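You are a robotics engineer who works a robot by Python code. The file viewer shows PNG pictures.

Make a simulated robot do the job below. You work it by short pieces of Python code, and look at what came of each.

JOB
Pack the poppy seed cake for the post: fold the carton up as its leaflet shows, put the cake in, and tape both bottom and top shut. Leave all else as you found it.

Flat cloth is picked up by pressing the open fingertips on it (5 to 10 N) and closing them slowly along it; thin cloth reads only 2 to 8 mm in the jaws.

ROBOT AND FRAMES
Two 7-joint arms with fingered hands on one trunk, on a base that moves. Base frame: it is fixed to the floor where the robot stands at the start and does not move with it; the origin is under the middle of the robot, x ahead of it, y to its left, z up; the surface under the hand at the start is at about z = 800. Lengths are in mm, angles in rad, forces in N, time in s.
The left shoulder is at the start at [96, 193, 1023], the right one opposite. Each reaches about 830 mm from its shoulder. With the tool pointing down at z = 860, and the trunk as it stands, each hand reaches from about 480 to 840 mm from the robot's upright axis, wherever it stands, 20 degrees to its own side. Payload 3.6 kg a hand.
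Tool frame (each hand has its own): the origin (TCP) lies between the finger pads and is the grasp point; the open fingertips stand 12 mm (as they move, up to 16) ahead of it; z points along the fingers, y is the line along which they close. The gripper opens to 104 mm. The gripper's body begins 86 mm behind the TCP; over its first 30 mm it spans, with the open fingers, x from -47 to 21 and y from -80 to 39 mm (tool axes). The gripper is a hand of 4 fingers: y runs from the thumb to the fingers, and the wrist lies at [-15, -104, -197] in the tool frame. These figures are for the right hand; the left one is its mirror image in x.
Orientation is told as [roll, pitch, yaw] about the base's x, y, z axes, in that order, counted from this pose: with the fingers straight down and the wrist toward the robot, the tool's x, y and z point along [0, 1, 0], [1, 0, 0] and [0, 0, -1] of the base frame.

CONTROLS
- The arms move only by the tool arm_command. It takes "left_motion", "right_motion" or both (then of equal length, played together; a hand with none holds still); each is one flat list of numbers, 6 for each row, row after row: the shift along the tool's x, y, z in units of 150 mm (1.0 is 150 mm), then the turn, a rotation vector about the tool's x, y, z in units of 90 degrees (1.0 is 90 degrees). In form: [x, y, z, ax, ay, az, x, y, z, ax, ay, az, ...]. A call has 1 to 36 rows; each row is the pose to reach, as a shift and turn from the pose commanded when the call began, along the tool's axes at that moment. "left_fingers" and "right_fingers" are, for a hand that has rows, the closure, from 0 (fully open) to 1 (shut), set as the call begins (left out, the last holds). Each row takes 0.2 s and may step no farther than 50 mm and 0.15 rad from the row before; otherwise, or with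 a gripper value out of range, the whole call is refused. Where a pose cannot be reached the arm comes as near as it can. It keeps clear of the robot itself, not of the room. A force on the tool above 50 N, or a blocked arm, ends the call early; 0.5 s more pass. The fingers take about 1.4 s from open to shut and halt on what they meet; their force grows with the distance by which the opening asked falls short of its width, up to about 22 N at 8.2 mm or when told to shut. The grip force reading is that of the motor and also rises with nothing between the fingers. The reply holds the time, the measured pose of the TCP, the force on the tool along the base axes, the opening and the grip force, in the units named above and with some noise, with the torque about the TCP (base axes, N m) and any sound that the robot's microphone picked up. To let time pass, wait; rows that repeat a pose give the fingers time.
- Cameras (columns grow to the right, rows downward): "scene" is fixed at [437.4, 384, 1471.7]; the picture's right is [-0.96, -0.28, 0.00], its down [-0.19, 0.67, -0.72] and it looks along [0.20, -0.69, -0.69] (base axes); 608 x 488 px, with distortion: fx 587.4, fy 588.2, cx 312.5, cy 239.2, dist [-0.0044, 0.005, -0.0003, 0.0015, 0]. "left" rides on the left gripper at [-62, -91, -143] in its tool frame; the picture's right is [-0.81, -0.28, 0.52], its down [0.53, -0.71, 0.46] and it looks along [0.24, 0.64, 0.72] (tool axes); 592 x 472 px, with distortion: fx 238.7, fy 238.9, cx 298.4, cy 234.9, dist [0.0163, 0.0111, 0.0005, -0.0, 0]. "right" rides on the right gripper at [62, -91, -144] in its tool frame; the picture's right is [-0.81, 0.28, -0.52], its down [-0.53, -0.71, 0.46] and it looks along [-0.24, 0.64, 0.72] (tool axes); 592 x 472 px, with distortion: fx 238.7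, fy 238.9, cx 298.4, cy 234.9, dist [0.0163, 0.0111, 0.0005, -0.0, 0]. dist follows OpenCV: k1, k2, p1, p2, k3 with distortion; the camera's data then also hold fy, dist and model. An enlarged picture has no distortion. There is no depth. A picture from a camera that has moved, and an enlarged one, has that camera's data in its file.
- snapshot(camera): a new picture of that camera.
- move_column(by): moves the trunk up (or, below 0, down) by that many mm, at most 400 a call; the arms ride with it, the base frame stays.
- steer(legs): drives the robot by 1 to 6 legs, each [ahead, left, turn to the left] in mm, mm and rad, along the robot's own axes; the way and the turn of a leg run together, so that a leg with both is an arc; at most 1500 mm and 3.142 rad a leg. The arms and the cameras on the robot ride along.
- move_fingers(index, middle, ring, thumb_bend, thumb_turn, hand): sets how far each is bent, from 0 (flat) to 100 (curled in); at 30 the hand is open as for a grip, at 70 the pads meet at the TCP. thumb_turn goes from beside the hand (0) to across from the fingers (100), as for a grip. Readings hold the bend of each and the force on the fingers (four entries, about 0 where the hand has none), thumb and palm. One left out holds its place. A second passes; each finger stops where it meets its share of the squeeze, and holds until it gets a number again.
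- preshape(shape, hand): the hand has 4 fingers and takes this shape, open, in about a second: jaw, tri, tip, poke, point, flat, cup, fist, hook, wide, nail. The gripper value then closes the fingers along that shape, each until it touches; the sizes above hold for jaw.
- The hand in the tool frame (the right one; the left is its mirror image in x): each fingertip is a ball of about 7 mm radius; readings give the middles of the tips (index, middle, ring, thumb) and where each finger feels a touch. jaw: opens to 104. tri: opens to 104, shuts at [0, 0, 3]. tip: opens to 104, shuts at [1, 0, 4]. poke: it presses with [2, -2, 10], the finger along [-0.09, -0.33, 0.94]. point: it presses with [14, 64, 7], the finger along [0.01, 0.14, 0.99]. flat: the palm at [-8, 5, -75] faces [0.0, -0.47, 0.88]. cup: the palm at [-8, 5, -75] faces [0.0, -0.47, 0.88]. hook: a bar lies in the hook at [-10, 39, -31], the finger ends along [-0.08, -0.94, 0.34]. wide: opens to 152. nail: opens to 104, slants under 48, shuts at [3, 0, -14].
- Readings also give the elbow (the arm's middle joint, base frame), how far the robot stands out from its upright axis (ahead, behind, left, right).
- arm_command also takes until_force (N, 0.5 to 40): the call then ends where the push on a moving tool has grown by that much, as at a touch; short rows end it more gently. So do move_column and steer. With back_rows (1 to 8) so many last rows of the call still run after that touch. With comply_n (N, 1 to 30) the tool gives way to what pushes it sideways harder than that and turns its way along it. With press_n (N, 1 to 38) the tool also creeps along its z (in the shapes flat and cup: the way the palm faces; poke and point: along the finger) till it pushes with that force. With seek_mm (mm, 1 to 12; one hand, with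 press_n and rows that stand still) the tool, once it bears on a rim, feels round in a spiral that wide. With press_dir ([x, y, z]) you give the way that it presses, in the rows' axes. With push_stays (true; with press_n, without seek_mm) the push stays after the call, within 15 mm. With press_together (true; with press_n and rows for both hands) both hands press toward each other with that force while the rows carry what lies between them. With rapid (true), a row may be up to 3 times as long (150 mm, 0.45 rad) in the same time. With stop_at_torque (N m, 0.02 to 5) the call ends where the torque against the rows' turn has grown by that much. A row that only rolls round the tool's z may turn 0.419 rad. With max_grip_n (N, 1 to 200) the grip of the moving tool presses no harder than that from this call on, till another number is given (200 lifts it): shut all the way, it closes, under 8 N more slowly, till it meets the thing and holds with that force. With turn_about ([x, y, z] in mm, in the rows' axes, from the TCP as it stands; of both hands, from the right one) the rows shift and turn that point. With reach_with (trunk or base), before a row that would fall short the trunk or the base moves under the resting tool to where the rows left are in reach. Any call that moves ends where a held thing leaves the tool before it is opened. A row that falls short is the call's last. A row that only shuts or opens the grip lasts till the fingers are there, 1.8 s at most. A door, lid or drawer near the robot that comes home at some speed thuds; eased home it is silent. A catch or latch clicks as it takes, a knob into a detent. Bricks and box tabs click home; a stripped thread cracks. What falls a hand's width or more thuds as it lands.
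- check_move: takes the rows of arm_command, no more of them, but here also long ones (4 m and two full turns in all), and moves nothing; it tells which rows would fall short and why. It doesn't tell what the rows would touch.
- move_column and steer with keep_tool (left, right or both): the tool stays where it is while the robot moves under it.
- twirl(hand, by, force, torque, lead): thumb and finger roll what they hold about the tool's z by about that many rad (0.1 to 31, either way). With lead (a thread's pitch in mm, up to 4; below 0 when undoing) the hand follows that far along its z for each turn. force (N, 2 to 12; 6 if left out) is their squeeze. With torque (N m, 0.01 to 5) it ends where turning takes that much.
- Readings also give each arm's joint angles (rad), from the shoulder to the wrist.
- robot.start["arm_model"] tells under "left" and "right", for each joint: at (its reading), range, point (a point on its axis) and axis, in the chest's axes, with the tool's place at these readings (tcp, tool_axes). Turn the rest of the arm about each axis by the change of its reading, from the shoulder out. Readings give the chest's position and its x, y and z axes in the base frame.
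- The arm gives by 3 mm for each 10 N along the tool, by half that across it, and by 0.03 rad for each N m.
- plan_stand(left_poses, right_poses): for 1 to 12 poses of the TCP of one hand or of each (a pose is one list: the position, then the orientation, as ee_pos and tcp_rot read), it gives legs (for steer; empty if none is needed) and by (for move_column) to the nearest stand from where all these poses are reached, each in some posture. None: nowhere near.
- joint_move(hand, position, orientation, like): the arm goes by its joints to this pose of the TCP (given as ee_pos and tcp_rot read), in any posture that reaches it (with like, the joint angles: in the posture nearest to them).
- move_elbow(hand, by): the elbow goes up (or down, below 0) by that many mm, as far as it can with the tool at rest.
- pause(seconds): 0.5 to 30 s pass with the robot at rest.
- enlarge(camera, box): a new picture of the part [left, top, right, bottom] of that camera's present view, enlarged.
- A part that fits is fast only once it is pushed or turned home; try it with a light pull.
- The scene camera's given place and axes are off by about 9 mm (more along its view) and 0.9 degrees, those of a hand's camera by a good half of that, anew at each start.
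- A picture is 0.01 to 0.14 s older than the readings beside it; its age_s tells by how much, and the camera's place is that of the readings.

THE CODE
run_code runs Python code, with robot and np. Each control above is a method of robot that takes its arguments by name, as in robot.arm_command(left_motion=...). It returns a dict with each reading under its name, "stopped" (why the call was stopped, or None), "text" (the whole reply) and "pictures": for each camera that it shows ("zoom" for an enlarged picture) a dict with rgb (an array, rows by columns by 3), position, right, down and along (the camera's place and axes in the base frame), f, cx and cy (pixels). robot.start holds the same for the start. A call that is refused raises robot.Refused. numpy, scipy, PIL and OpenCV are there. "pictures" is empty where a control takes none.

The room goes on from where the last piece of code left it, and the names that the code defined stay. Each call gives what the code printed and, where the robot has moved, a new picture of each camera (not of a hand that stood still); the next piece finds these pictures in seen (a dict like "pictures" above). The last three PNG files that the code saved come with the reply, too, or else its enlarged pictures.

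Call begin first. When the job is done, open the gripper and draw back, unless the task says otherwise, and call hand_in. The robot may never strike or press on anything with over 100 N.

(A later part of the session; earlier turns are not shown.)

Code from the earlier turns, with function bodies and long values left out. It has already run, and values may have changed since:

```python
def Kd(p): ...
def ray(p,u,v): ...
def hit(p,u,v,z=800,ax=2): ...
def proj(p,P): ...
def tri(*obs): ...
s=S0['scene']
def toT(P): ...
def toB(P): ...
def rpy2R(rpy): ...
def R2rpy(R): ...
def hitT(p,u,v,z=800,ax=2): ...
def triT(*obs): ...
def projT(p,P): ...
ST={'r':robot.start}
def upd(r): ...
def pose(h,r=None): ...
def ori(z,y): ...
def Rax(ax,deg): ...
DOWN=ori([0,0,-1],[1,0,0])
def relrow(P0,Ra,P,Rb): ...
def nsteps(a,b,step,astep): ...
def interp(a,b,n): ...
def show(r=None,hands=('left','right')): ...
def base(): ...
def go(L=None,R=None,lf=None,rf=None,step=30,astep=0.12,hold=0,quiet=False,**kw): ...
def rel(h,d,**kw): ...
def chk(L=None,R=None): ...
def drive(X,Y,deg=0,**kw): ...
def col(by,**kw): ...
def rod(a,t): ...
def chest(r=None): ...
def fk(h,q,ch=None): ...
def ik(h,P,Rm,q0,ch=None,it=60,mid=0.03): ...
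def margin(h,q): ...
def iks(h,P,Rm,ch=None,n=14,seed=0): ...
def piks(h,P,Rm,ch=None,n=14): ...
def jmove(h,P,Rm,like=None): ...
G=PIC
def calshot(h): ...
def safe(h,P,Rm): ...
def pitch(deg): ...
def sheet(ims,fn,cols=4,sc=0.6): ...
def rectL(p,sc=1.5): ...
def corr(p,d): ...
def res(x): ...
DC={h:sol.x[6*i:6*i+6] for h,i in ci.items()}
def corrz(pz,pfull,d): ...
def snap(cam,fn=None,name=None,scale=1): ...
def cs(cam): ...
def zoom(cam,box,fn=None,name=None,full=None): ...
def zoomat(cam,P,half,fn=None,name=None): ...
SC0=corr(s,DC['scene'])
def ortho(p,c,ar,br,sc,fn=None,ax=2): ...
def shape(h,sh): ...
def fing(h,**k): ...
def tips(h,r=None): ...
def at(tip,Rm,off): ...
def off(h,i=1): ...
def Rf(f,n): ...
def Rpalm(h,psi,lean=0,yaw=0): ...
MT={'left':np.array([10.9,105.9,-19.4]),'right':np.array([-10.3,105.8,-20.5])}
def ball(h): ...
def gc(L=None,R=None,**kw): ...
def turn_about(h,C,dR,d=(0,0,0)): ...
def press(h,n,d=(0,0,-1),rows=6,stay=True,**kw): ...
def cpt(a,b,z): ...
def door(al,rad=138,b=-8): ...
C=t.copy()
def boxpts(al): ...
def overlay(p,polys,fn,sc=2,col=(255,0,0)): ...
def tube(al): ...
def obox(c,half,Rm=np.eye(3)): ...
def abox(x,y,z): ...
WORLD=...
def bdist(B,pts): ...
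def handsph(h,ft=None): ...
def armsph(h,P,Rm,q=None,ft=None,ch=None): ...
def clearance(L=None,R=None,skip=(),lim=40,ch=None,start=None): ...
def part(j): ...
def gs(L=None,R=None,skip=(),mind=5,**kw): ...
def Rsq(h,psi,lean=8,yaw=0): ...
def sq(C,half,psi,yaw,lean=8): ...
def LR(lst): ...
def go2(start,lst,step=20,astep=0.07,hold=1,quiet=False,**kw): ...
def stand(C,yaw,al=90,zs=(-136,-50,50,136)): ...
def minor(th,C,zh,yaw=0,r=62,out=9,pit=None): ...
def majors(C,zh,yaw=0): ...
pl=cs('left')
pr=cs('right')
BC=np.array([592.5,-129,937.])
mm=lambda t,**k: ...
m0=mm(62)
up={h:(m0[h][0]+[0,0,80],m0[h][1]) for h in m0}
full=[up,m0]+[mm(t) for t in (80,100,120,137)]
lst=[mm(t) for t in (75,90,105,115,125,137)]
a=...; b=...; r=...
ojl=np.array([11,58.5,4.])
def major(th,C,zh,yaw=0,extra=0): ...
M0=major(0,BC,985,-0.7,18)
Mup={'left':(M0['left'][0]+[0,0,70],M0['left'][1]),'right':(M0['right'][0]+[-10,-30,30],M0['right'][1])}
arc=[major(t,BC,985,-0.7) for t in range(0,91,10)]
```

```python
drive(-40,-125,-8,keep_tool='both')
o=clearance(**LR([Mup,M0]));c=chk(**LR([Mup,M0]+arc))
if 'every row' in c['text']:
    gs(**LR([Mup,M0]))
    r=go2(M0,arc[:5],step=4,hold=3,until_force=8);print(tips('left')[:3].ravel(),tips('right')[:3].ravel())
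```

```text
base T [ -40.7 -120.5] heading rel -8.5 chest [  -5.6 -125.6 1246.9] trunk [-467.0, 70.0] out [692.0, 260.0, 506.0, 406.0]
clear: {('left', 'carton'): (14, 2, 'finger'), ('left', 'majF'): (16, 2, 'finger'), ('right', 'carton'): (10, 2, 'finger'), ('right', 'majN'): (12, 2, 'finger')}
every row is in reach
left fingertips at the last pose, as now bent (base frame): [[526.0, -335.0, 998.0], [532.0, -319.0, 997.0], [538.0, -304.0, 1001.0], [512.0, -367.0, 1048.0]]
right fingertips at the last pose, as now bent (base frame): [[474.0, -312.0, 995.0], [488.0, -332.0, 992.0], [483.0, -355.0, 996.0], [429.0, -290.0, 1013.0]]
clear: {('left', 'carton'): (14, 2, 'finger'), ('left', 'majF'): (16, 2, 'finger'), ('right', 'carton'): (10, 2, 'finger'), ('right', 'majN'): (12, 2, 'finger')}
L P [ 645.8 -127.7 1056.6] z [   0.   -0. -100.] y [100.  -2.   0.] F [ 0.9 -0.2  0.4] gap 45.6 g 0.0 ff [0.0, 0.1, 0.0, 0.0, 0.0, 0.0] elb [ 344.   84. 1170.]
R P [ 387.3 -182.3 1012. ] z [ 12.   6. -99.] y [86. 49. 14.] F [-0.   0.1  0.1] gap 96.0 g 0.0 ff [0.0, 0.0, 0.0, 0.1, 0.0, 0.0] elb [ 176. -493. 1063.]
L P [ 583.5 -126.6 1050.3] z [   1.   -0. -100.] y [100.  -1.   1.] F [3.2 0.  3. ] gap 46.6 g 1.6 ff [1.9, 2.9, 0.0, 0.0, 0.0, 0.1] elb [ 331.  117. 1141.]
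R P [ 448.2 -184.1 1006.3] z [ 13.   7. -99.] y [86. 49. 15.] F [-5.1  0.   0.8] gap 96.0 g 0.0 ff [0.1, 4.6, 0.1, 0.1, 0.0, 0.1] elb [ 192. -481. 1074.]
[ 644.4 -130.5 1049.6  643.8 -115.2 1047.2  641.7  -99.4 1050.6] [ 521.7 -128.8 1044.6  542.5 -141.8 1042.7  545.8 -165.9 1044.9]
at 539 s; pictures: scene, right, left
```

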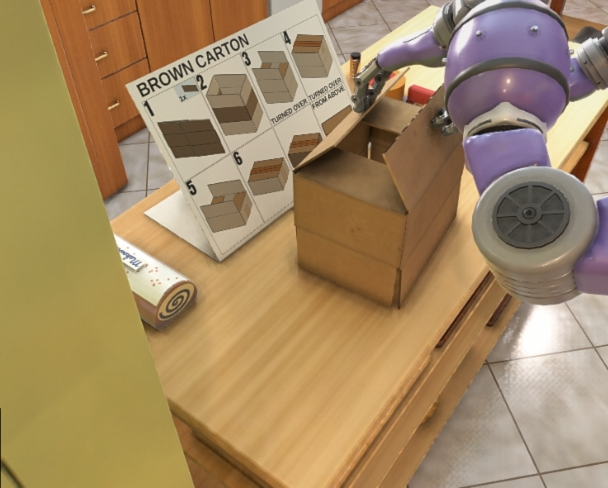

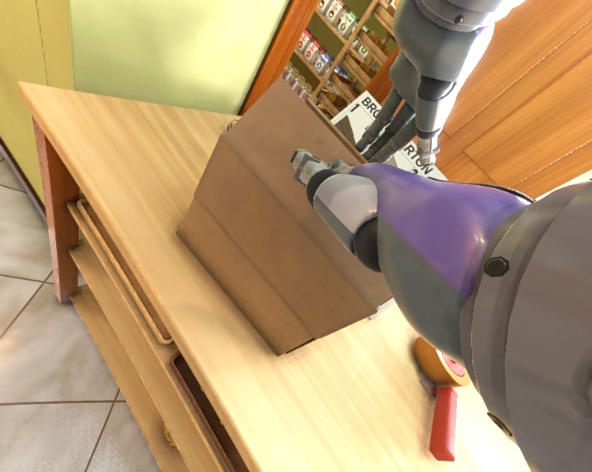

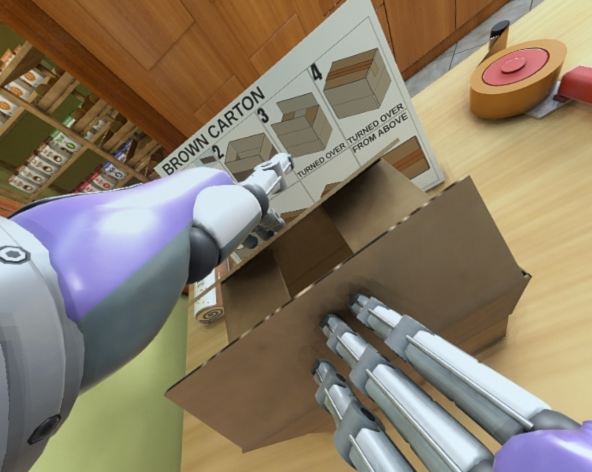

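```python
r=go2(arc[4],arc[5:8],step=4,hold=3,until_force=9);print(tips('left')[:3].ravel(),tips('right')[:3].ravel())
if not r['stopped']:
    r=go2(arc[7],arc[8:],step=3,hold=3,until_force=9);print(tips('left')[:3].ravel(),tips('right')[:3].ravel())
a=zoomat('left',(592,-130,987),170,'a.png');b=zoomat('scene',(592,-130,950),130,'b.png')
```

```text
L P [ 558.5 -125.5 1023.9] z [   1.   -0. -100.] y [100.  -1.   1.] F [ 2.5 -0.8  3. ] gap 46.1 g 1.7 ff [0.0, 3.1, 0.1, 0.0, 0.1, 0.0] elb [ 323.  132. 1122.]
R P [ 470.6 -183.4  984.4] z [ 15.   8. -99.] y [86. 49. 17.] F [-2.1  1.1  5.3] gap 96.0 g 0.1 ff [0.0, 5.0, 0.7, 0.1, 0.0, 0.0] elb [ 191. -475. 1065.]
[ 615.2 -132.4 1021.1  615.1 -114.3 1020.4  616.8  -98.4 1024.4] [ 543.6 -128.6 1024.1  564.4 -142.1 1024.1  566.  -165.6 1024.7]
L P [ 555.6 -124.4 1014.6] z [   2.   -1. -100.] y [100.  -0.   2.] F [ 2.1 -0.6  7.6] gap 45.4 g 10.1 ff [10.8, 8.7, 0.0, 0.0, 0.0, 0.0] elb [ 317.  137. 1116.]
R P [ 477.2 -183.3  976.5] z [ 20.  10. -98.] y [85. 49. 22.] F [-2.5 -1.2  6.6] gap 96.0 g 0.1 ff [0.0, 7.3, 0.0, 0.1, 0.1, 0.0] elb [ 183. -475. 1059.]
STOPPED: stopped in row 8 (left hand): the force on the tool changed by as much as was asked; the commanded pose now lies on the row's line, as far along as the tool got
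[ 614.9 -130.1 1012.6  610.6 -115.3 1012.3  614.4  -97.  1017. ] [ 548.  -129.2 1021.   568.3 -143.3 1016.7  571.4 -167.1 1020.4]
at 544 s; pictures: scene, right, left, a.png, b.png
```

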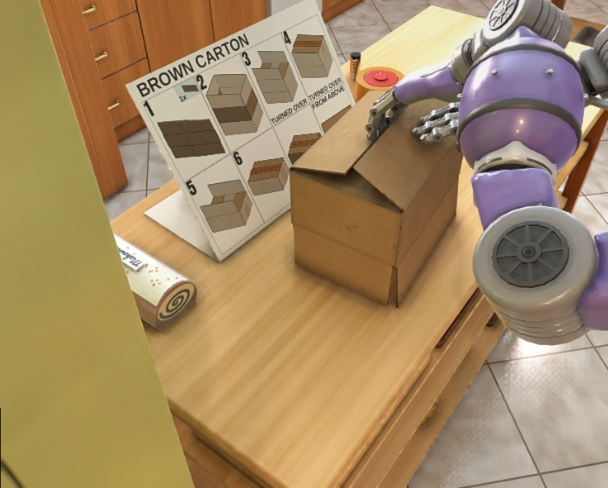

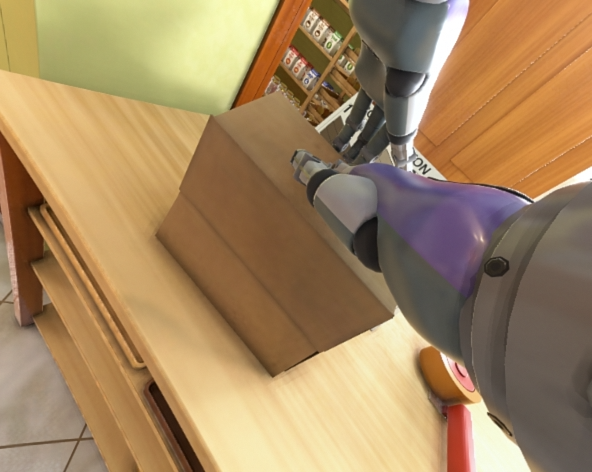

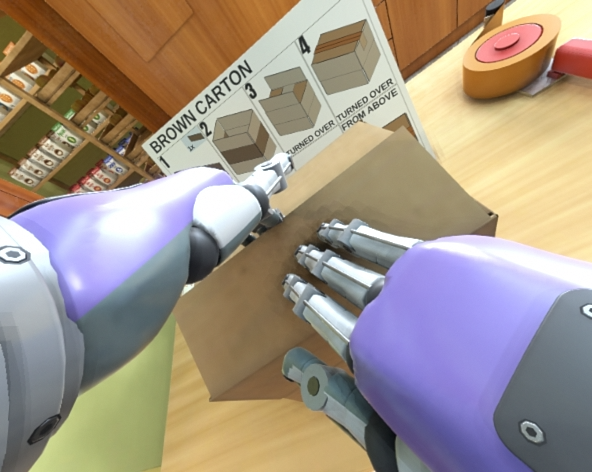

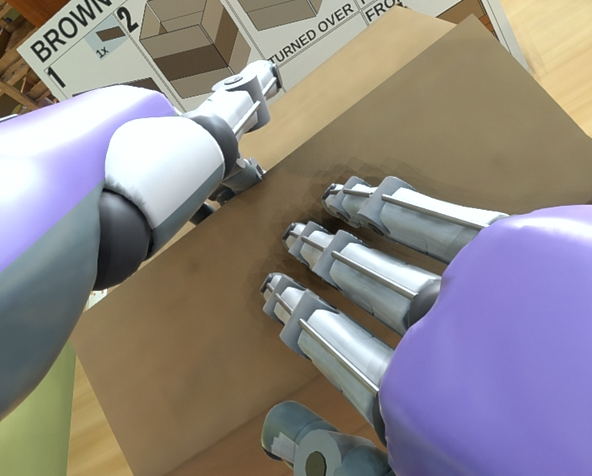

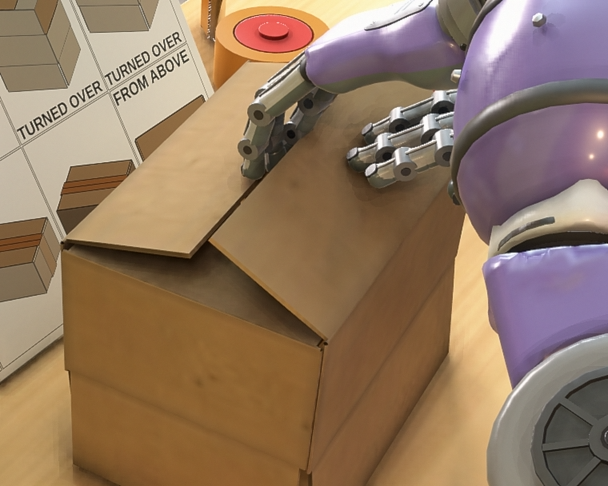

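```python
print(hitT(b,64,243,985),hitT(b,323,343,985),'lower hinge',hitT(b,66,370,887),hitT(b,306,470,887),'foot',hitT(b,76,468,800),hitT(b,447,368,800))
r=go(L=(pose('left')[0]+[12,0,1],None),R=(pose('right')[0]+[-8,0,0],None),step=2,hold=3);print(tips('left')[:3].ravel(),tips('right')[:3].ravel())
b=zoomat('scene',(592,-130,950),130,'b.png')
```

```text
[688.7  -3.9 985. ] [517.1 -14.2 985. ] lower hinge [686.9   0.5 887. ] [515.9 -12.  887. ] foot [680.8   0.8 800. ] [ 519.4 -243.1  800. ]
L P [ 565.  -125.5 1014. ] z [   1.   -1. -100.] y [100.  -1.   1.] F [-1.8 -0.1  7.3] gap 46.3 g 5.2 ff [4.1, 6.8, 0.0, 0.1, 0.1, 0.0] elb [ 322.  130. 1118.]
R P [ 468.3 -181.1  973.2] z [ 18.   9. -98.] y [85. 48. 20.] F [-0.  -0.9  1.4] gap 96.0 g 0.0 ff [0.0, 1.1, 0.2, 0.1, 0.0, 0.1] elb [ 183. -478. 1057.]
  off target right 4.0 mm 1.4 deg
[ 624.9 -129.4 1012.8  625.  -117.2 1011.9  624.   -98.2 1014.6] [ 540.4 -127.1 1015.7  560.2 -140.7 1013.   564.2 -163.9 1016.4]
at 547 s; pictures: scene, right, left, b.png
```

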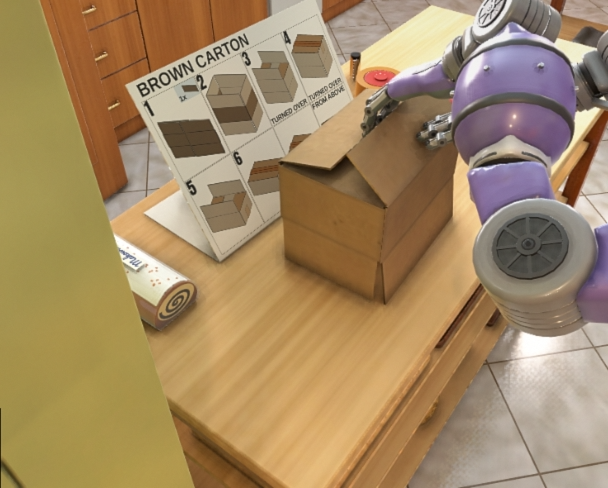

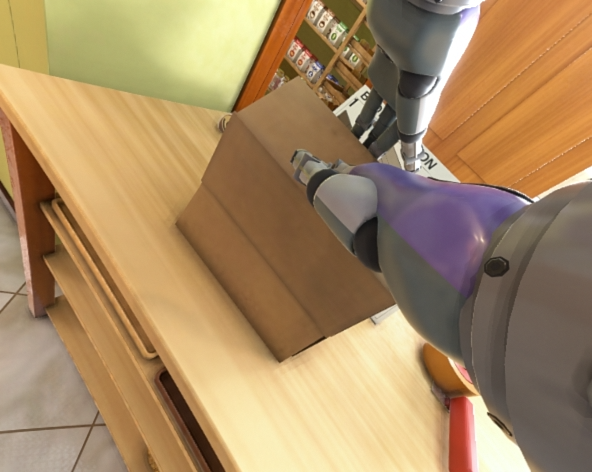

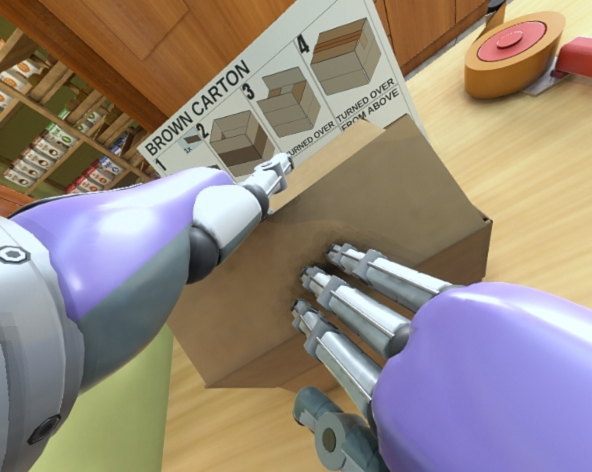

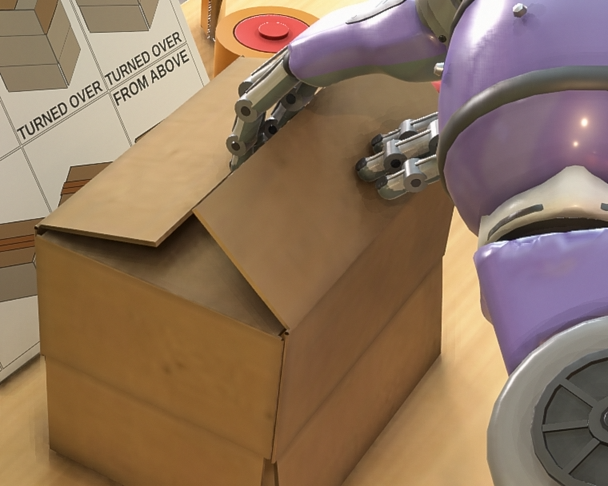

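```python
P,R=pose('left');Q,S_=pose('right')
go(L=[(P+[0,0,20],None),(P+[0,0,70],None),(P+[-10,60,130],None)],R=[(Q+[-6,0,10],None),(Q+[-10,0,50],None),(Q+[20,-60,110],None)],step=6)
shape('left','flat')
WORLD.pop('majN');WORLD.pop('majF');WORLD['carton']=obox((622,-130,925),(92,128,125))
gs(L=((530,80,1170),Rax('z',-40)@pitch(0)),R=((530,-330,1170),Rax('z',40)@pitch(0)),quiet=True)
a=zoomat('left',(620,-130,990),110,'a.png');b=zoomat('right',(620,-130,990),110,'b.png')
```

```text
L P [ 557.   -65.6 1138.9] z [   0.   -1. -100.] y [100.  -1.   0.] F [-0.3  0.1 -0.8] gap 46.1 g 0.1 ff [0.0, 0.1, 0.0, 0.0, 0.0, 0.0] elb [ 331.  161. 1178.]
R P [ 490.2 -242.1 1082.6] z [ 17.   8. -98.] y [85. 48. 19.] F [0.5 0.2 0.3] gap 96.0 g 0.1 ff [0.1, 0.0, 0.0, 0.0, 0.0, 0.0] elb [ 201. -505. 1114.]
  off target left 5.5 mm 0.7 deg
clear: all > 40
at 556 s; pictures: scene, right, left, a.png, b.png
```

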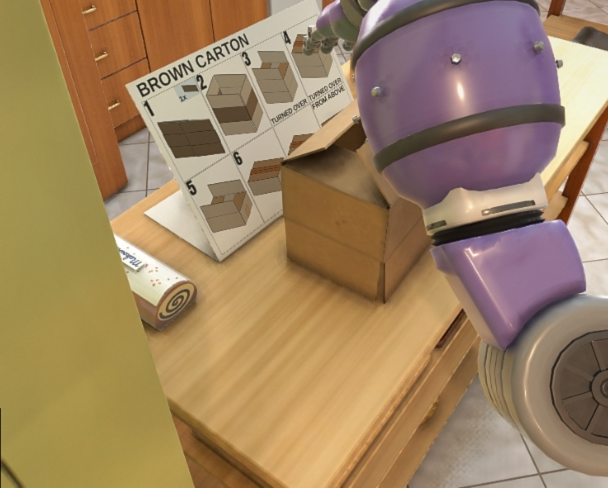

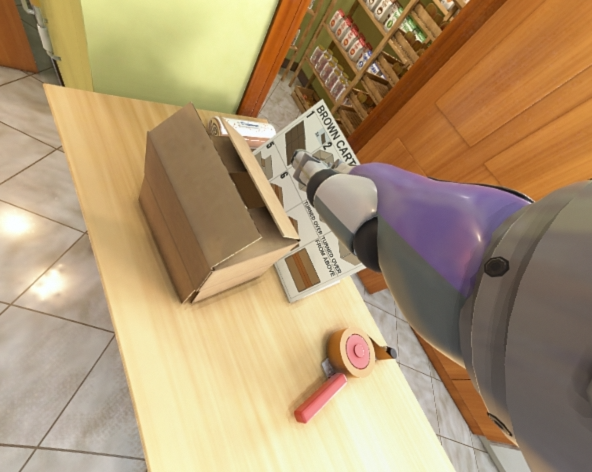

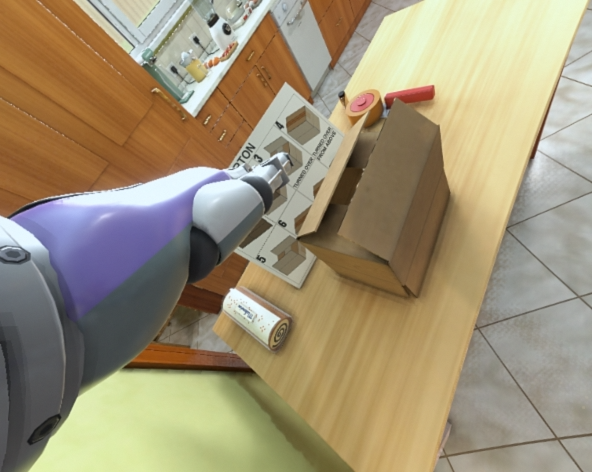

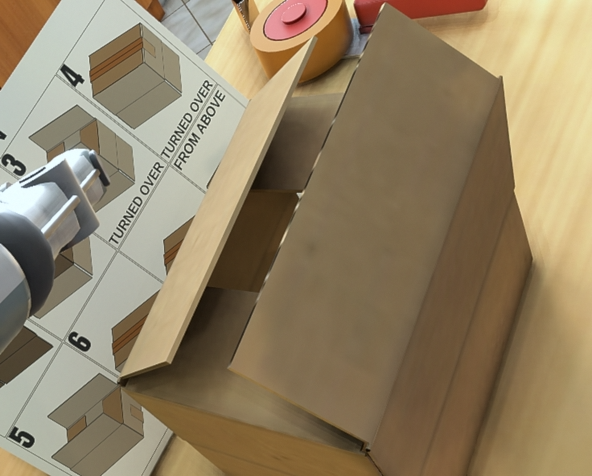

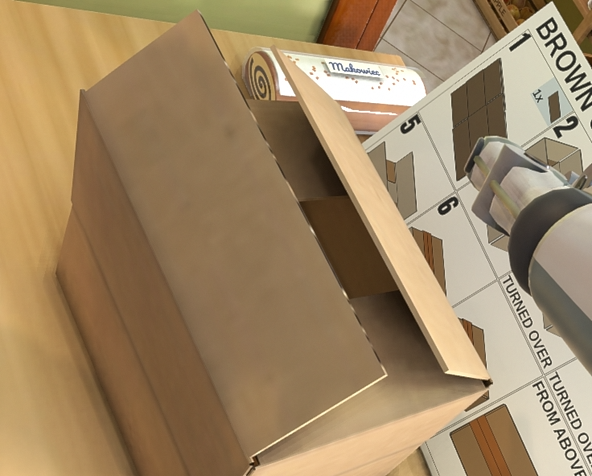

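```python
for n,ua,ub in [('near tip L',(229,368),(198,10)),('near tip R',(384,4),(386,374)),('far tip L',(167,362),(283,47)),('far tip R',(314,36),(449,371)),('near hinge L',(368,445),(84,91)),('near hinge R',(501,78),(254,456))]:
    print(n,triT((a,*ua),(b,*ub)))
print('far hinge',hitT(a,121,378,987),hitT(b,490,380,987),'feet',hitT(a,533,262,800),hitT(b,55,274,800))
```

```text
near tip L (array([ 587.7,  -10.9, 1051. ]), [0.1, 0.1])
near tip R (array([ 598. , -255.1, 1051.1]), [0.2, 0.2])
far tip L (array([ 642.3,  -12.8, 1033. ]), [3.0, 3.0])
far tip R (array([ 648.6, -256.9, 1034.5]), [0.2, 0.2])
near hinge L (array([533.7, -12.1, 985.8]), [0.1, 0.1])
near hinge R (array([ 543.7, -258.5,  986.6]), [1.7, 1.7])
far hinge [704.6  -8.7 987. ] [ 716.2 -255.4  987. ] feet [ 532.6 -253.6  800. ] [523.7 -17.  800. ]
at 556 s; pictures: none, as the robot has not moved
```

```python
BC=np.array([624.5,-133.5,937.]);BY=2.5
def bp(x,y,z,C=None,yaw=None):
    C=BC if C is None else C;return np.array([C[0],C[1],0.])+Rax('z',BY if yaw is None else yaw)@[x,y,0]+[0,0,z]
def onflap(side,th,y,zh,Rm,h,r=62,out=7.5):
    t=np.radians(th);return (at(bp(side*(85-r*np.sin(t)+out*np.cos(t)),y,zh+r*np.cos(t)+out*np.sin(t)),Rm,MT[h]),Rm)
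RN=Rax('z',40)@pitch(4);RF=Rax('z',-72)@pitch(0)
nr=[onflap(-1,t,-30,985,RN,'right') for t in (32,45,55,65,75,85,92)]
fr=[onflap(1,t,35,985,RF,'left') for t in (42,55,65,75,85,92)]
drive(0,-130,0,keep_tool='both')
upR=(nr[0][0]+[-15,-15,50],RN);upL=(fr[0][0]+[0,20,70],RF)
c=chk(R=[upR]+nr);c2=chk(L=[upL]+fr)
gs(R=[upR,nr[0]],skip=('carton',),quiet=True)
r=go2({'right':nr[0]},[{'right':p} for p in nr[1:]],step=3,hold=3,until_force=12);print(tips('right')[:3].ravel())
b=zoomat('left',(622,-130,990),110,'b.png')
```

```text
base T [   3.  -131.6] heading rel -0.1 chest [  34.4 -131.2 1248. ] trunk [-467.0, 69.0] out [634.0, 260.0, 487.0, 487.0]
every row is in reach
right fingertips at the last pose, as now bent (base frame): [[493.0, -345.0, 992.0], [510.0, -362.0, 988.0], [509.0, -386.0, 992.0], [445.0, -331.0, 1012.0]]
every row is in reach
left fingertips at the last pose, as now bent (base frame): [[550.0, -304.0, 995.0], [573.0, -315.0, 990.0], [595.0, -307.0, 994.0], [524.0, -263.0, 1017.0]]
clear: all > 40
R P [ 517.2 -220.8  965.5] z [   8.    5. -100.] y [76. 64.  9.] F [0.2 1.1 6.1] gap 96.0 g 0.1 ff [0.0, 5.2, 0.7, 0.0, 0.0, 0.0] elb [ 242. -514. 1076.]
[ 581.  -151.8  998.5  601.8 -160.7  995.6  609.  -185.5  996.9]
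at 568 s; pictures: scene, right, b.png
```

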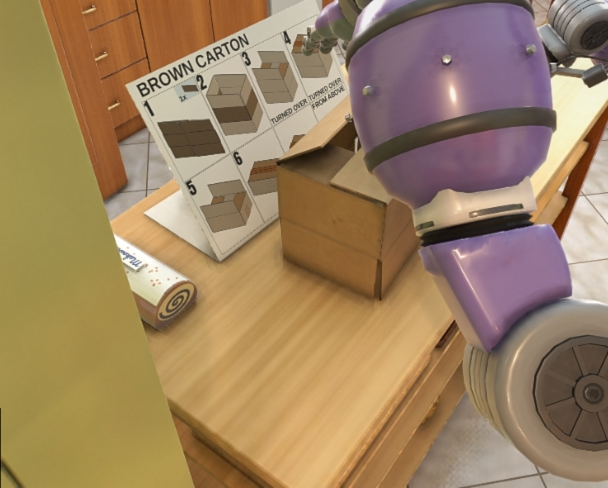

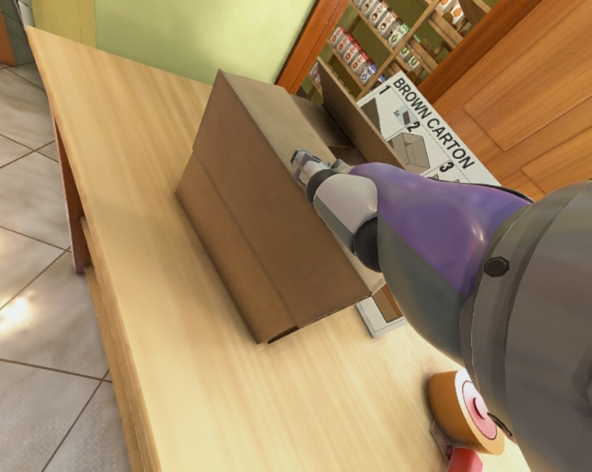

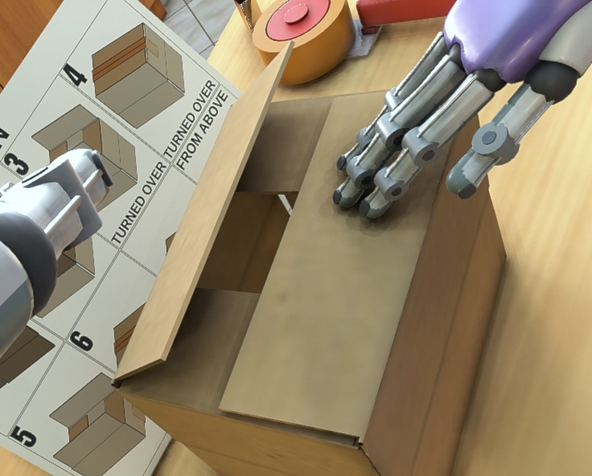

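```python
r=rel('right',(0,0,-6),step=1.5,hold=3);print(tips('right')[:3].ravel())
pl=snap('left');print(hitT(b,363,444,986),hitT(b,113,383,986))
BC=BC+[6,0,0]
fr=[onflap(1,t,35,985,RF,'left') for t in (42,55,65,75,85,92,96)];upL=(fr[0][0]+[0,20,70],RF)
gs(L=[upL,fr[0]],skip=('carton',),quiet=True)
r=go2({'left':fr[0]},[{'left':p} for p in fr[1:]],step=3,hold=3,until_force=12);print(tips('left')[:3].ravel());show(hands=('right',))
b=zoomat('scene',(622,-130,950),130,'b.png')
```

```text
R P [ 518.5 -220.4  961.5] z [  8.   6. -99.] y [76. 64. 10.] F [-1.7 -0.7  8.2] gap 96.0 g 0.0 ff [0.3, 8.1, 0.1, 0.0, 0.0, 0.1] elb [ 238. -513. 1071.]
[ 582.2 -151.9  995.5  605.6 -161.3  993.4  612.9 -183.9  997.4]
[536.9 -11.3 986. ] [712.2  -2.9 986. ]
clear: all > 40
L P [608.8  -1.3 971.1] z [   1.   -2. -100.] y [ 32. -95.   2.] F [1.8 0.1 6.5] gap 95.9 g 0.0 ff [0.0, 5.7, 0.0, 0.1, 0.0, 0.1] elb [ 315.  178. 1119.]
[627.3 -95.5 998.  652.3 -99.6 993.9 670.4 -82.1 997. ]
R P [ 517.4 -221.1  961.4] z [  9.   7. -99.] y [76. 64. 11.] F [-1.8 -0.3  9.4] gap 96.0 g 0.1 ff [0.0, 9.7, 0.0, 0.0, 0.0, 0.1] elb [ 237. -515. 1072.]
at 577 s; pictures: scene, right, left, b.png
```

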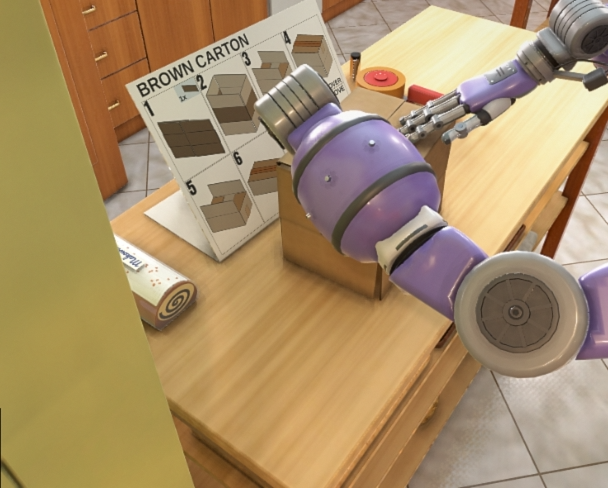

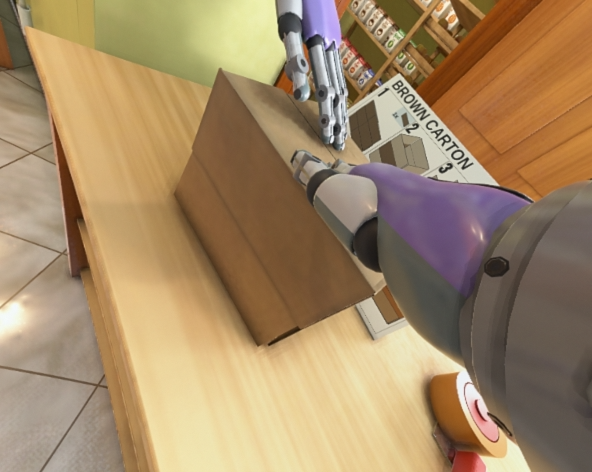

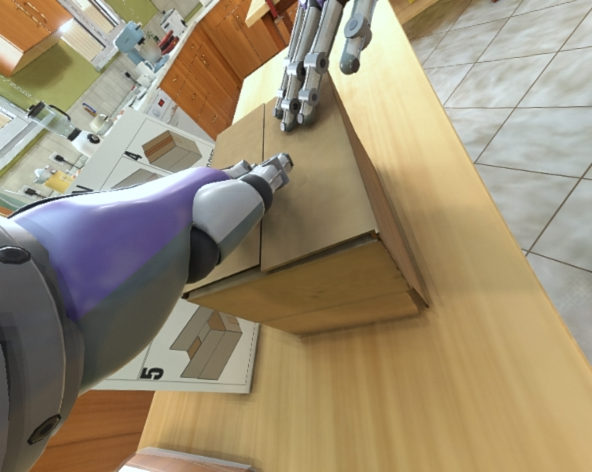

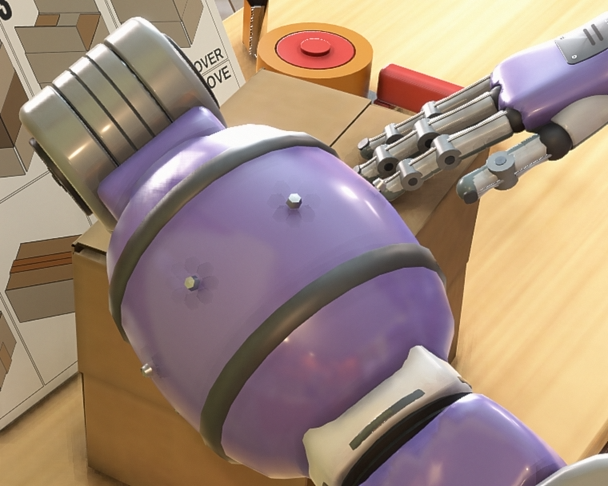

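```python
r=rel('left',(0,0,-5),step=1.5,hold=3)
upd(robot.pause(seconds=10));show()
P,R=pose('left');Q,S_=pose('right')
go(L=[(P+[1,0,20],None),(P+[6,0,45],None),(P+[6,10,90],None)],R=[(Q+[-1,0,20],None),(Q+[-6,0,45],None),(Q+[-10,-10,90],None)],step=5,quiet=True)
gs(L=((530,80,1170),Rax('z',-40)@pitch(0)),R=((530,-330,1170),Rax('z',40)@pitch(0)),quiet=True,skip=('carton',))
a=zoomat('left',(620,-130,990),110,'a.png');b=zoomat('right',(620,-130,990),110,'b.png')
```

```text
L P [608.9  -2.7 968.9] z [   1.   -4. -100.] y [ 32. -95.   4.] F [0.7 1.2 9. ] gap 95.9 g 0.1 ff [0.0, 9.4, 0.0, 0.1, 0.1, 0.0] elb [ 313.  180. 1111.]
L P [609.9  -2.5 969.6] z [   2.   -4. -100.] y [ 31. -95.   4.] F [ 0.7  1.4 10.1] gap 95.9 g 0.0 ff [0.1, 9.9, 0.0, 0.0, 0.1, 0.0] elb [ 313.  180. 1111.]
R P [ 517.2 -221.3  961.2] z [  9.   6. -99.] y [76. 64. 11.] F [-1.7  0.1  8.1] gap 96.0 g 0.0 ff [0.0, 8.9, 0.0, 0.0, 0.0, 0.1] elb [ 239. -515. 1071.]
clear: all > 40
at 595 s; pictures: scene, right, left, a.png, b.png
```

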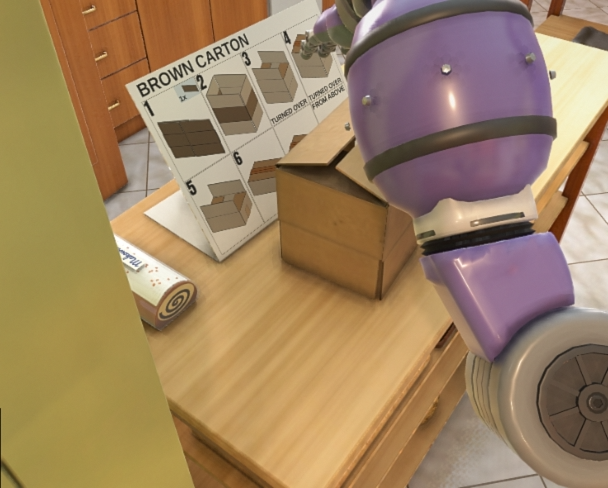

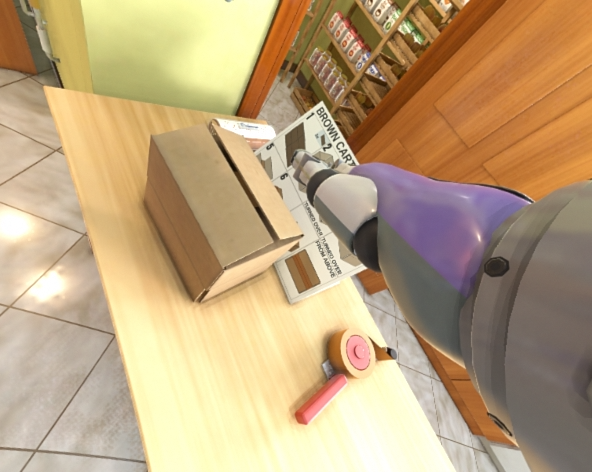

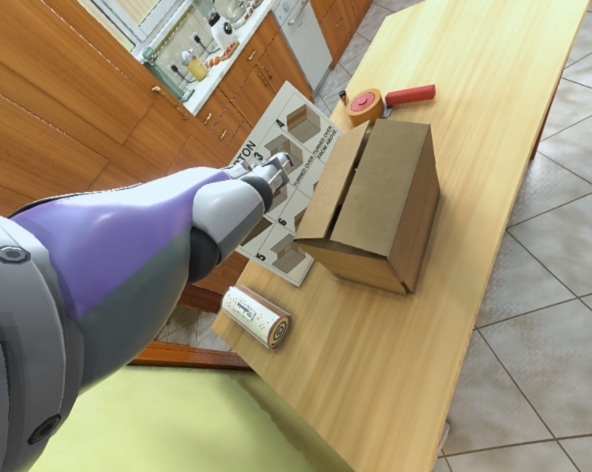

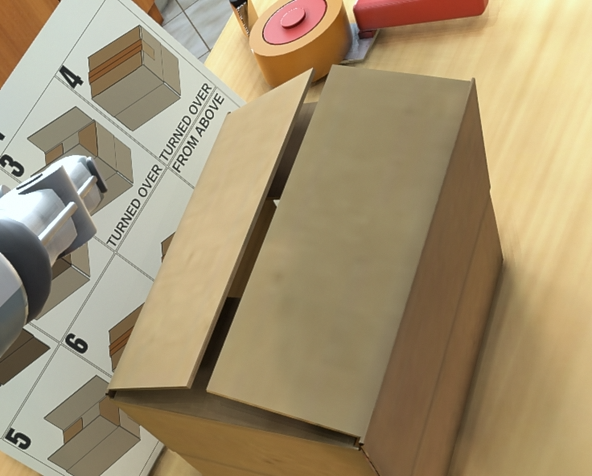

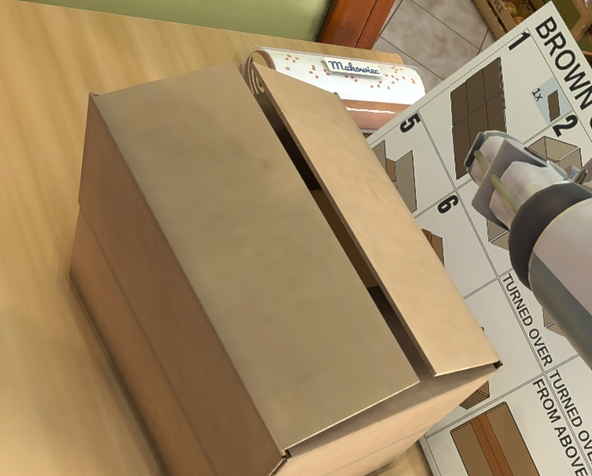

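```python
for n,ua,ub in [('near tip L',(207,390),(238,62)),('near tip R',(333,65),(417,380)),('far tip L',(190,386),(257,63)),('far tip R',(312,69),(437,375)),('near hinge L',(360,439),(95,96)),('near hinge R',(471,80),(287,450))]:
    print(n,triT((a,*ua),(b,*ub)))
print('far hinge',hitT(a,110,390,987),hitT(b,500,362,987),'feet',hitT(a,503,258,800),hitT(b,69,273,800))
Cg={k:C[k] for k in ('g3rz','g4z','g1z','g3lz','gsz')} if isinstance(C,dict) else {'g3rz':corrz(G['g3rz'],G['g3r'],DC['right']),'g4z':corrz(G['g4z'],G['g4'],DC['right']),'g1z':corrz(G['g1z'],G['g1'],DC['right']),'g3lz':corrz(G['g3lz'],G['g3l'],DC['left']),'gsz':corrz(G['gsz'],s,DC['scene'])}
g4=corr(G['g4'],DC['right'])
ortho(g4,855,(860,980),(-620,-500),6,'a.png');ortho(Cg['g3lz'],842,(630,830),(-620,-480),4,'b.png');ortho(Cg['g1z'],842,(630,830),(-620,-480),4,'c.png');
```

```text
near tip L (array([ 620.5,   -8. , 1014.5]), [2.0, 2.0])
near tip R (array([ 639.2, -251. , 1016. ]), [0.1, 0.1])
far tip L (array([ 632.9,   -7.7, 1014.6]), [2.6, 2.6])
far tip R (array([ 654.9, -251. , 1014.6]), [0.3, 0.3])
near hinge L (array([539.3, -13.8, 984.8]), [0.5, 0.5])
near hinge R (array([ 561.5, -260.2,  986.5]), [1.6, 1.6])
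far hinge [708.1   1.6 987. ] [ 732.7 -245.4  987. ] feet [ 555.2 -258.4  800. ] [534.6 -16.8 800. ]
at 595 s; pictures: a.png, b.png, c.png
```

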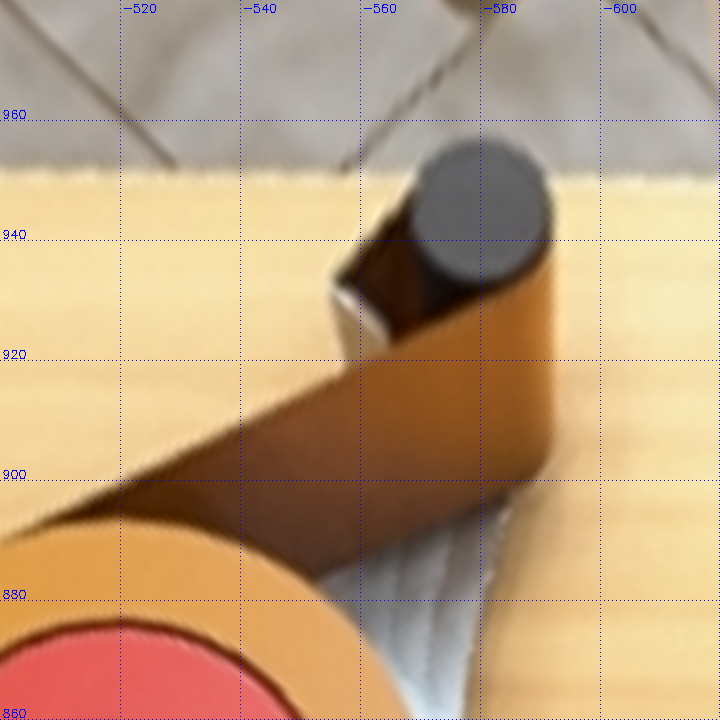

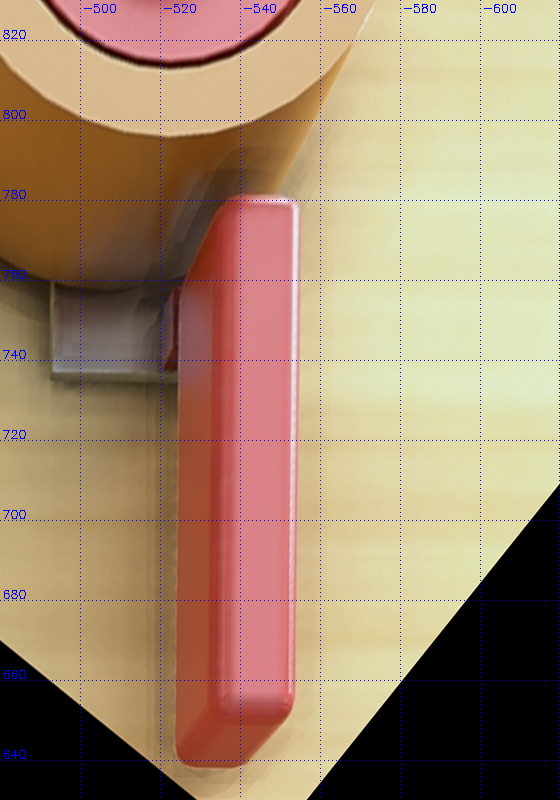

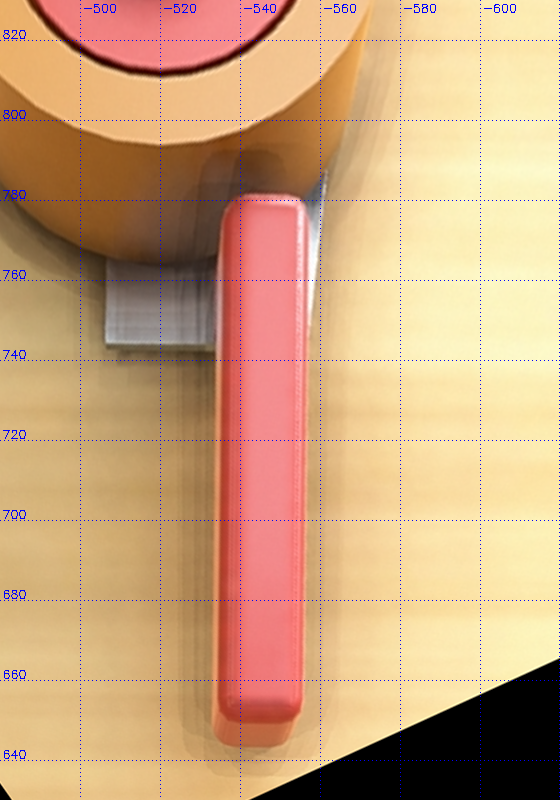

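```python
BC=np.array([635.5,-129.5,937.]);BY=5.3;WORLD['carton']=obox((635.5,-129.5,908),(88,126,108),Rax('z',5.3))
col(-60,keep_tool='both')
def carry(C0,y0,C1,y1,psi=45,lift=14,first=None,lean=10):
    pre=(first or [])+[sq(np.array(C0)+[-30,0,70],185,psi,y0,lean),sq(C0,145,psi,y0,lean)]
    g=sq(C0,121,psi,y0,lean);up=sq(np.array(C0)+[0,0,lift],121,psi,y0,lean);ov=sq(np.array(C1)+[0,0,lift],121,psi,y1,lean);dn=sq(np.array(C1)+[0,0,-1],121,psi,y1,lean)
    op=sq(C1,140,psi,y1,lean);aw=sq(np.array(C1)+[-30,0,70],190,psi,y1,lean)
    t=chk(**LR(pre+[g,up,ov,dn,op,aw]))['text']
    if 'every row' not in t:raise RuntimeError('reach')
    gs(**LR(pre),quiet=True,mind=2)
    go2(pre[-1],[g],step=2.5,hold=2);go2(g,[up],step=4,quiet=True);go2(up,[ov],step=6,astep=0.03,quiet=True);go2(ov,[dn],step=2.5,hold=2);go2(dn,[op],step=2.5,quiet=True);go2(op,[aw],step=12,quiet=True)
f1=dict(left=((520,130,1100),Rax('x',-25)@pitch(0)),right=((520,-390,1100),Rax('x',25)@pitch(0)))
carry(BC,BY,(590,-150,937),0,first=[f1])
BC=np.array([590,-150,937.]);BY=0;WORLD['carton']=obox((590,-150,908),(88,126,108))
overlay(snap('right'),stand(BC,0,zs=(-136,-50,49)),'a.png',1.5);
```

```text
base T [   3.1 -131.6] heading rel -0.1 chest [  52.8 -130.6 1184.3] trunk [-407.0, 129.0] out [634.0, 260.0, 479.0, 477.0]
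every row is in reach
left fingertips at the last pose, as now bent (base frame): [[555.0, -155.0, 1027.0], [546.0, -155.0, 1002.0], [526.0, -145.0, 994.0], [547.0, -143.0, 1078.0]]
right fingertips at the last pose, as now bent (base frame): [[420.0, -522.0, 1022.0], [413.0, -516.0, 999.0], [391.0, -514.0, 989.0], [406.0, -527.0, 1074.0]]
clear: {('left', 'carton'): (15, 3, 'finger'), ('right', 'carton'): (12, 3, 'finger')}
L P [ 577.5  -57.5 1007.3] z [ 32. -92. -24.] y [ 64.  39. -67.] F [-0.9  8.1 -0.5] gap 95.9 g 0.1 ff [2.2, 3.5, 2.0, 0.1, 0.1, 0.1] elb [236. 232. 966.]
R P [ 591.4 -211.1 1003.4] z [ 14.  96. -24.] y [ 70. -27. -66.] F [ 0.8 -8.6  0.1] gap 0.2 g 0.1 ff [2.8, 1.7, 3.7, 0.0, 0.0, 0.0] elb [ 252. -505.  992.]
L P [ 538.   -71.1 1006.5] z [ 24. -94. -24.] y [ 67.  34. -67.] F [-0.2  9.9 -0.5] gap 96.0 g 0.0 ff [1.1, 7.5, 1.2, 0.1, 0.1, 0.0] elb [222. 241. 960.]
R P [ 537.7 -229.4 1003.9] z [ 24.  94. -25.] y [ 67. -34. -66.] F [  0.3 -10.7   1.2] gap 96.2 g 0.1 ff [2.3, 7.1, 0.8, 0.1, 0.0, 0.0] elb [ 203. -536.  982.]
at 616 s; pictures: scene, right, left, a.png
```

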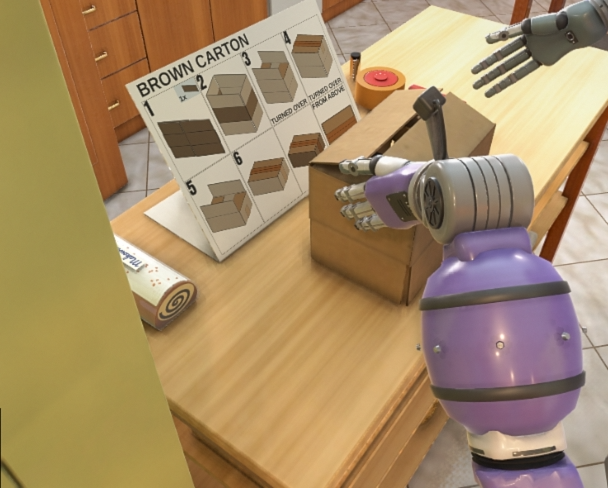

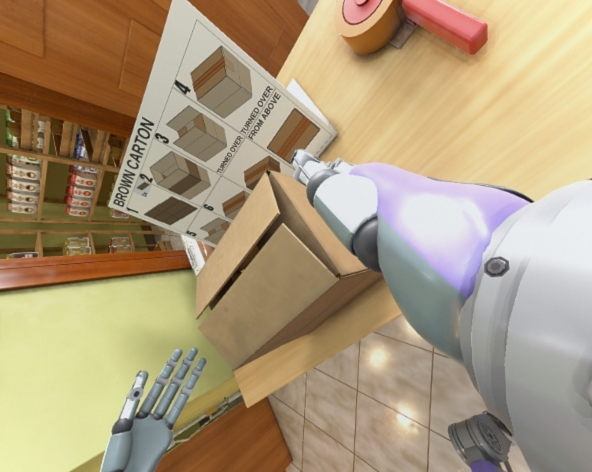

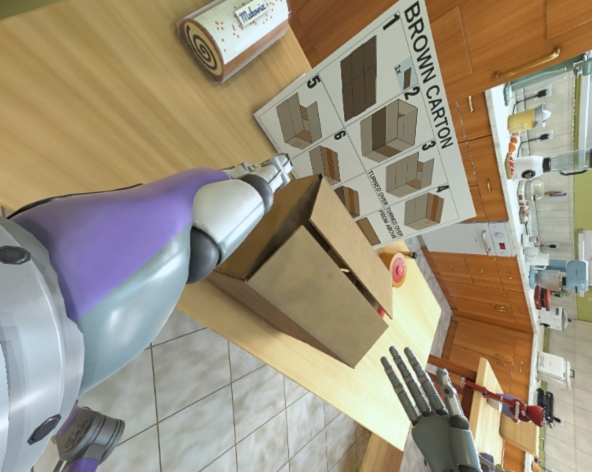

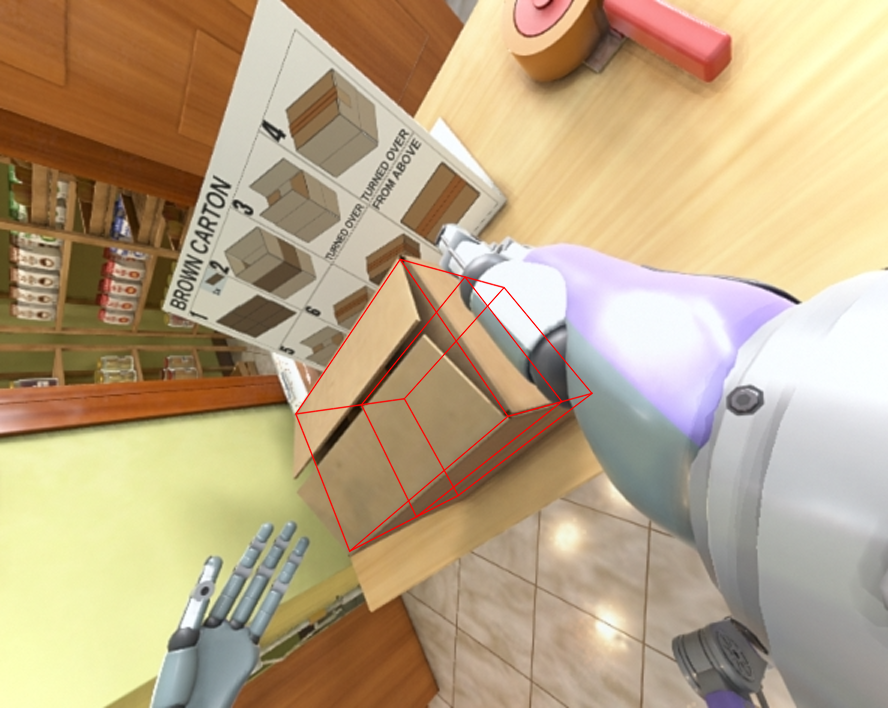

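```python
gs(L=[((500,110,1100),Rax('x',-25)@pitch(0)),((480,80,1170),Rax('z',-20)@DOWN)],R=[((510,-400,1100),Rax('x',25)@pitch(0)),((500,-420,1130),Rax('z',30)@DOWN)],quiet=True)
shape('right','jaw')
drive(110,-400,0);show()
P,R=pose('left');gs(L=(P+[0,0,60],None),quiet=True)
col(-70);show()
RG=Rax('z',90)@DOWN
gs(R=[((640,-560,1000),Rax('z',60)@DOWN),((730,-545,900),RG)]);print(ST['r']['right_joint angles'])
p=snap('right');ortho(p,842,(600,900),(-640,-440),3,'a.png');
```

```text
clear: all > 40
base T [ 108.3 -400. ] heading rel -0.0 chest [ 162.7 -397.8 1181.6] trunk [-405.0, 131.0] out [592.0, 260.0, 512.0, 533.0]
L P [ 587.7 -185.3 1170.9] z [   1.    1. -100.] y [ 94. -35.   0.] F [ 0.   0.  -0.2] gap 0.2 g 0.1 ff [0.1, 0.0, 0.1, 0.1, 0.1, 0.0] elb [ 383.   37. 1166.]
R P [ 608.9 -686.3 1129.2] z [   0.    0. -100.] y [87. 50.  0.] F [-0.   0.1  0.5] gap 95.6 g 0.0 ff [0.0, 0.0, 0.1, 0.1, 0.0, 0.0] elb [ 347. -853. 1125.]
clear: all > 40
base T [ 108.4 -400.3] heading rel -0.0 chest [ 174.4 -398.2 1116.8] trunk [-335.0, 201.0] out [592.0, 277.0, 486.0, 532.0]
L P [ 587.3 -187.6 1161. ] z [   1.    1. -100.] y [ 94. -34.   0.] F [-0.6 -0.5 -0.4] gap 0.2 g 0.1 ff [0.1, 0.0, 0.0, 0.0, 0.0, 0.0] elb [ 418.   12. 1124.]
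R P [ 607.8 -685.7 1060.8] z [   1.    0. -100.] y [87. 50.  1.] F [ 0.3  0.5 -0.8] gap 95.6 g 0.1 ff [0.0, 0.0, 0.1, 0.0, 0.1, 0.0] elb [ 354. -856. 1043.]
clear: {('right', 'gunroll'): (38, 2, 'finger')}
R P [ 728.  -545.9  897. ] z [  -1.   -0. -100.] y [ -1. 100.  -0.] F [ 0.3 -0.2  0.5] gap 95.6 g 0.1 ff [0.0, 0.0, 0.0, 0.1, 0.0, 0.0] elb [ 472. -701. 1017.]
[1.744, 0.422, -0.663, 0.991, 1.452, -1.703, -1.152]
at 629 s; pictures: scene, right, left, a.png
```

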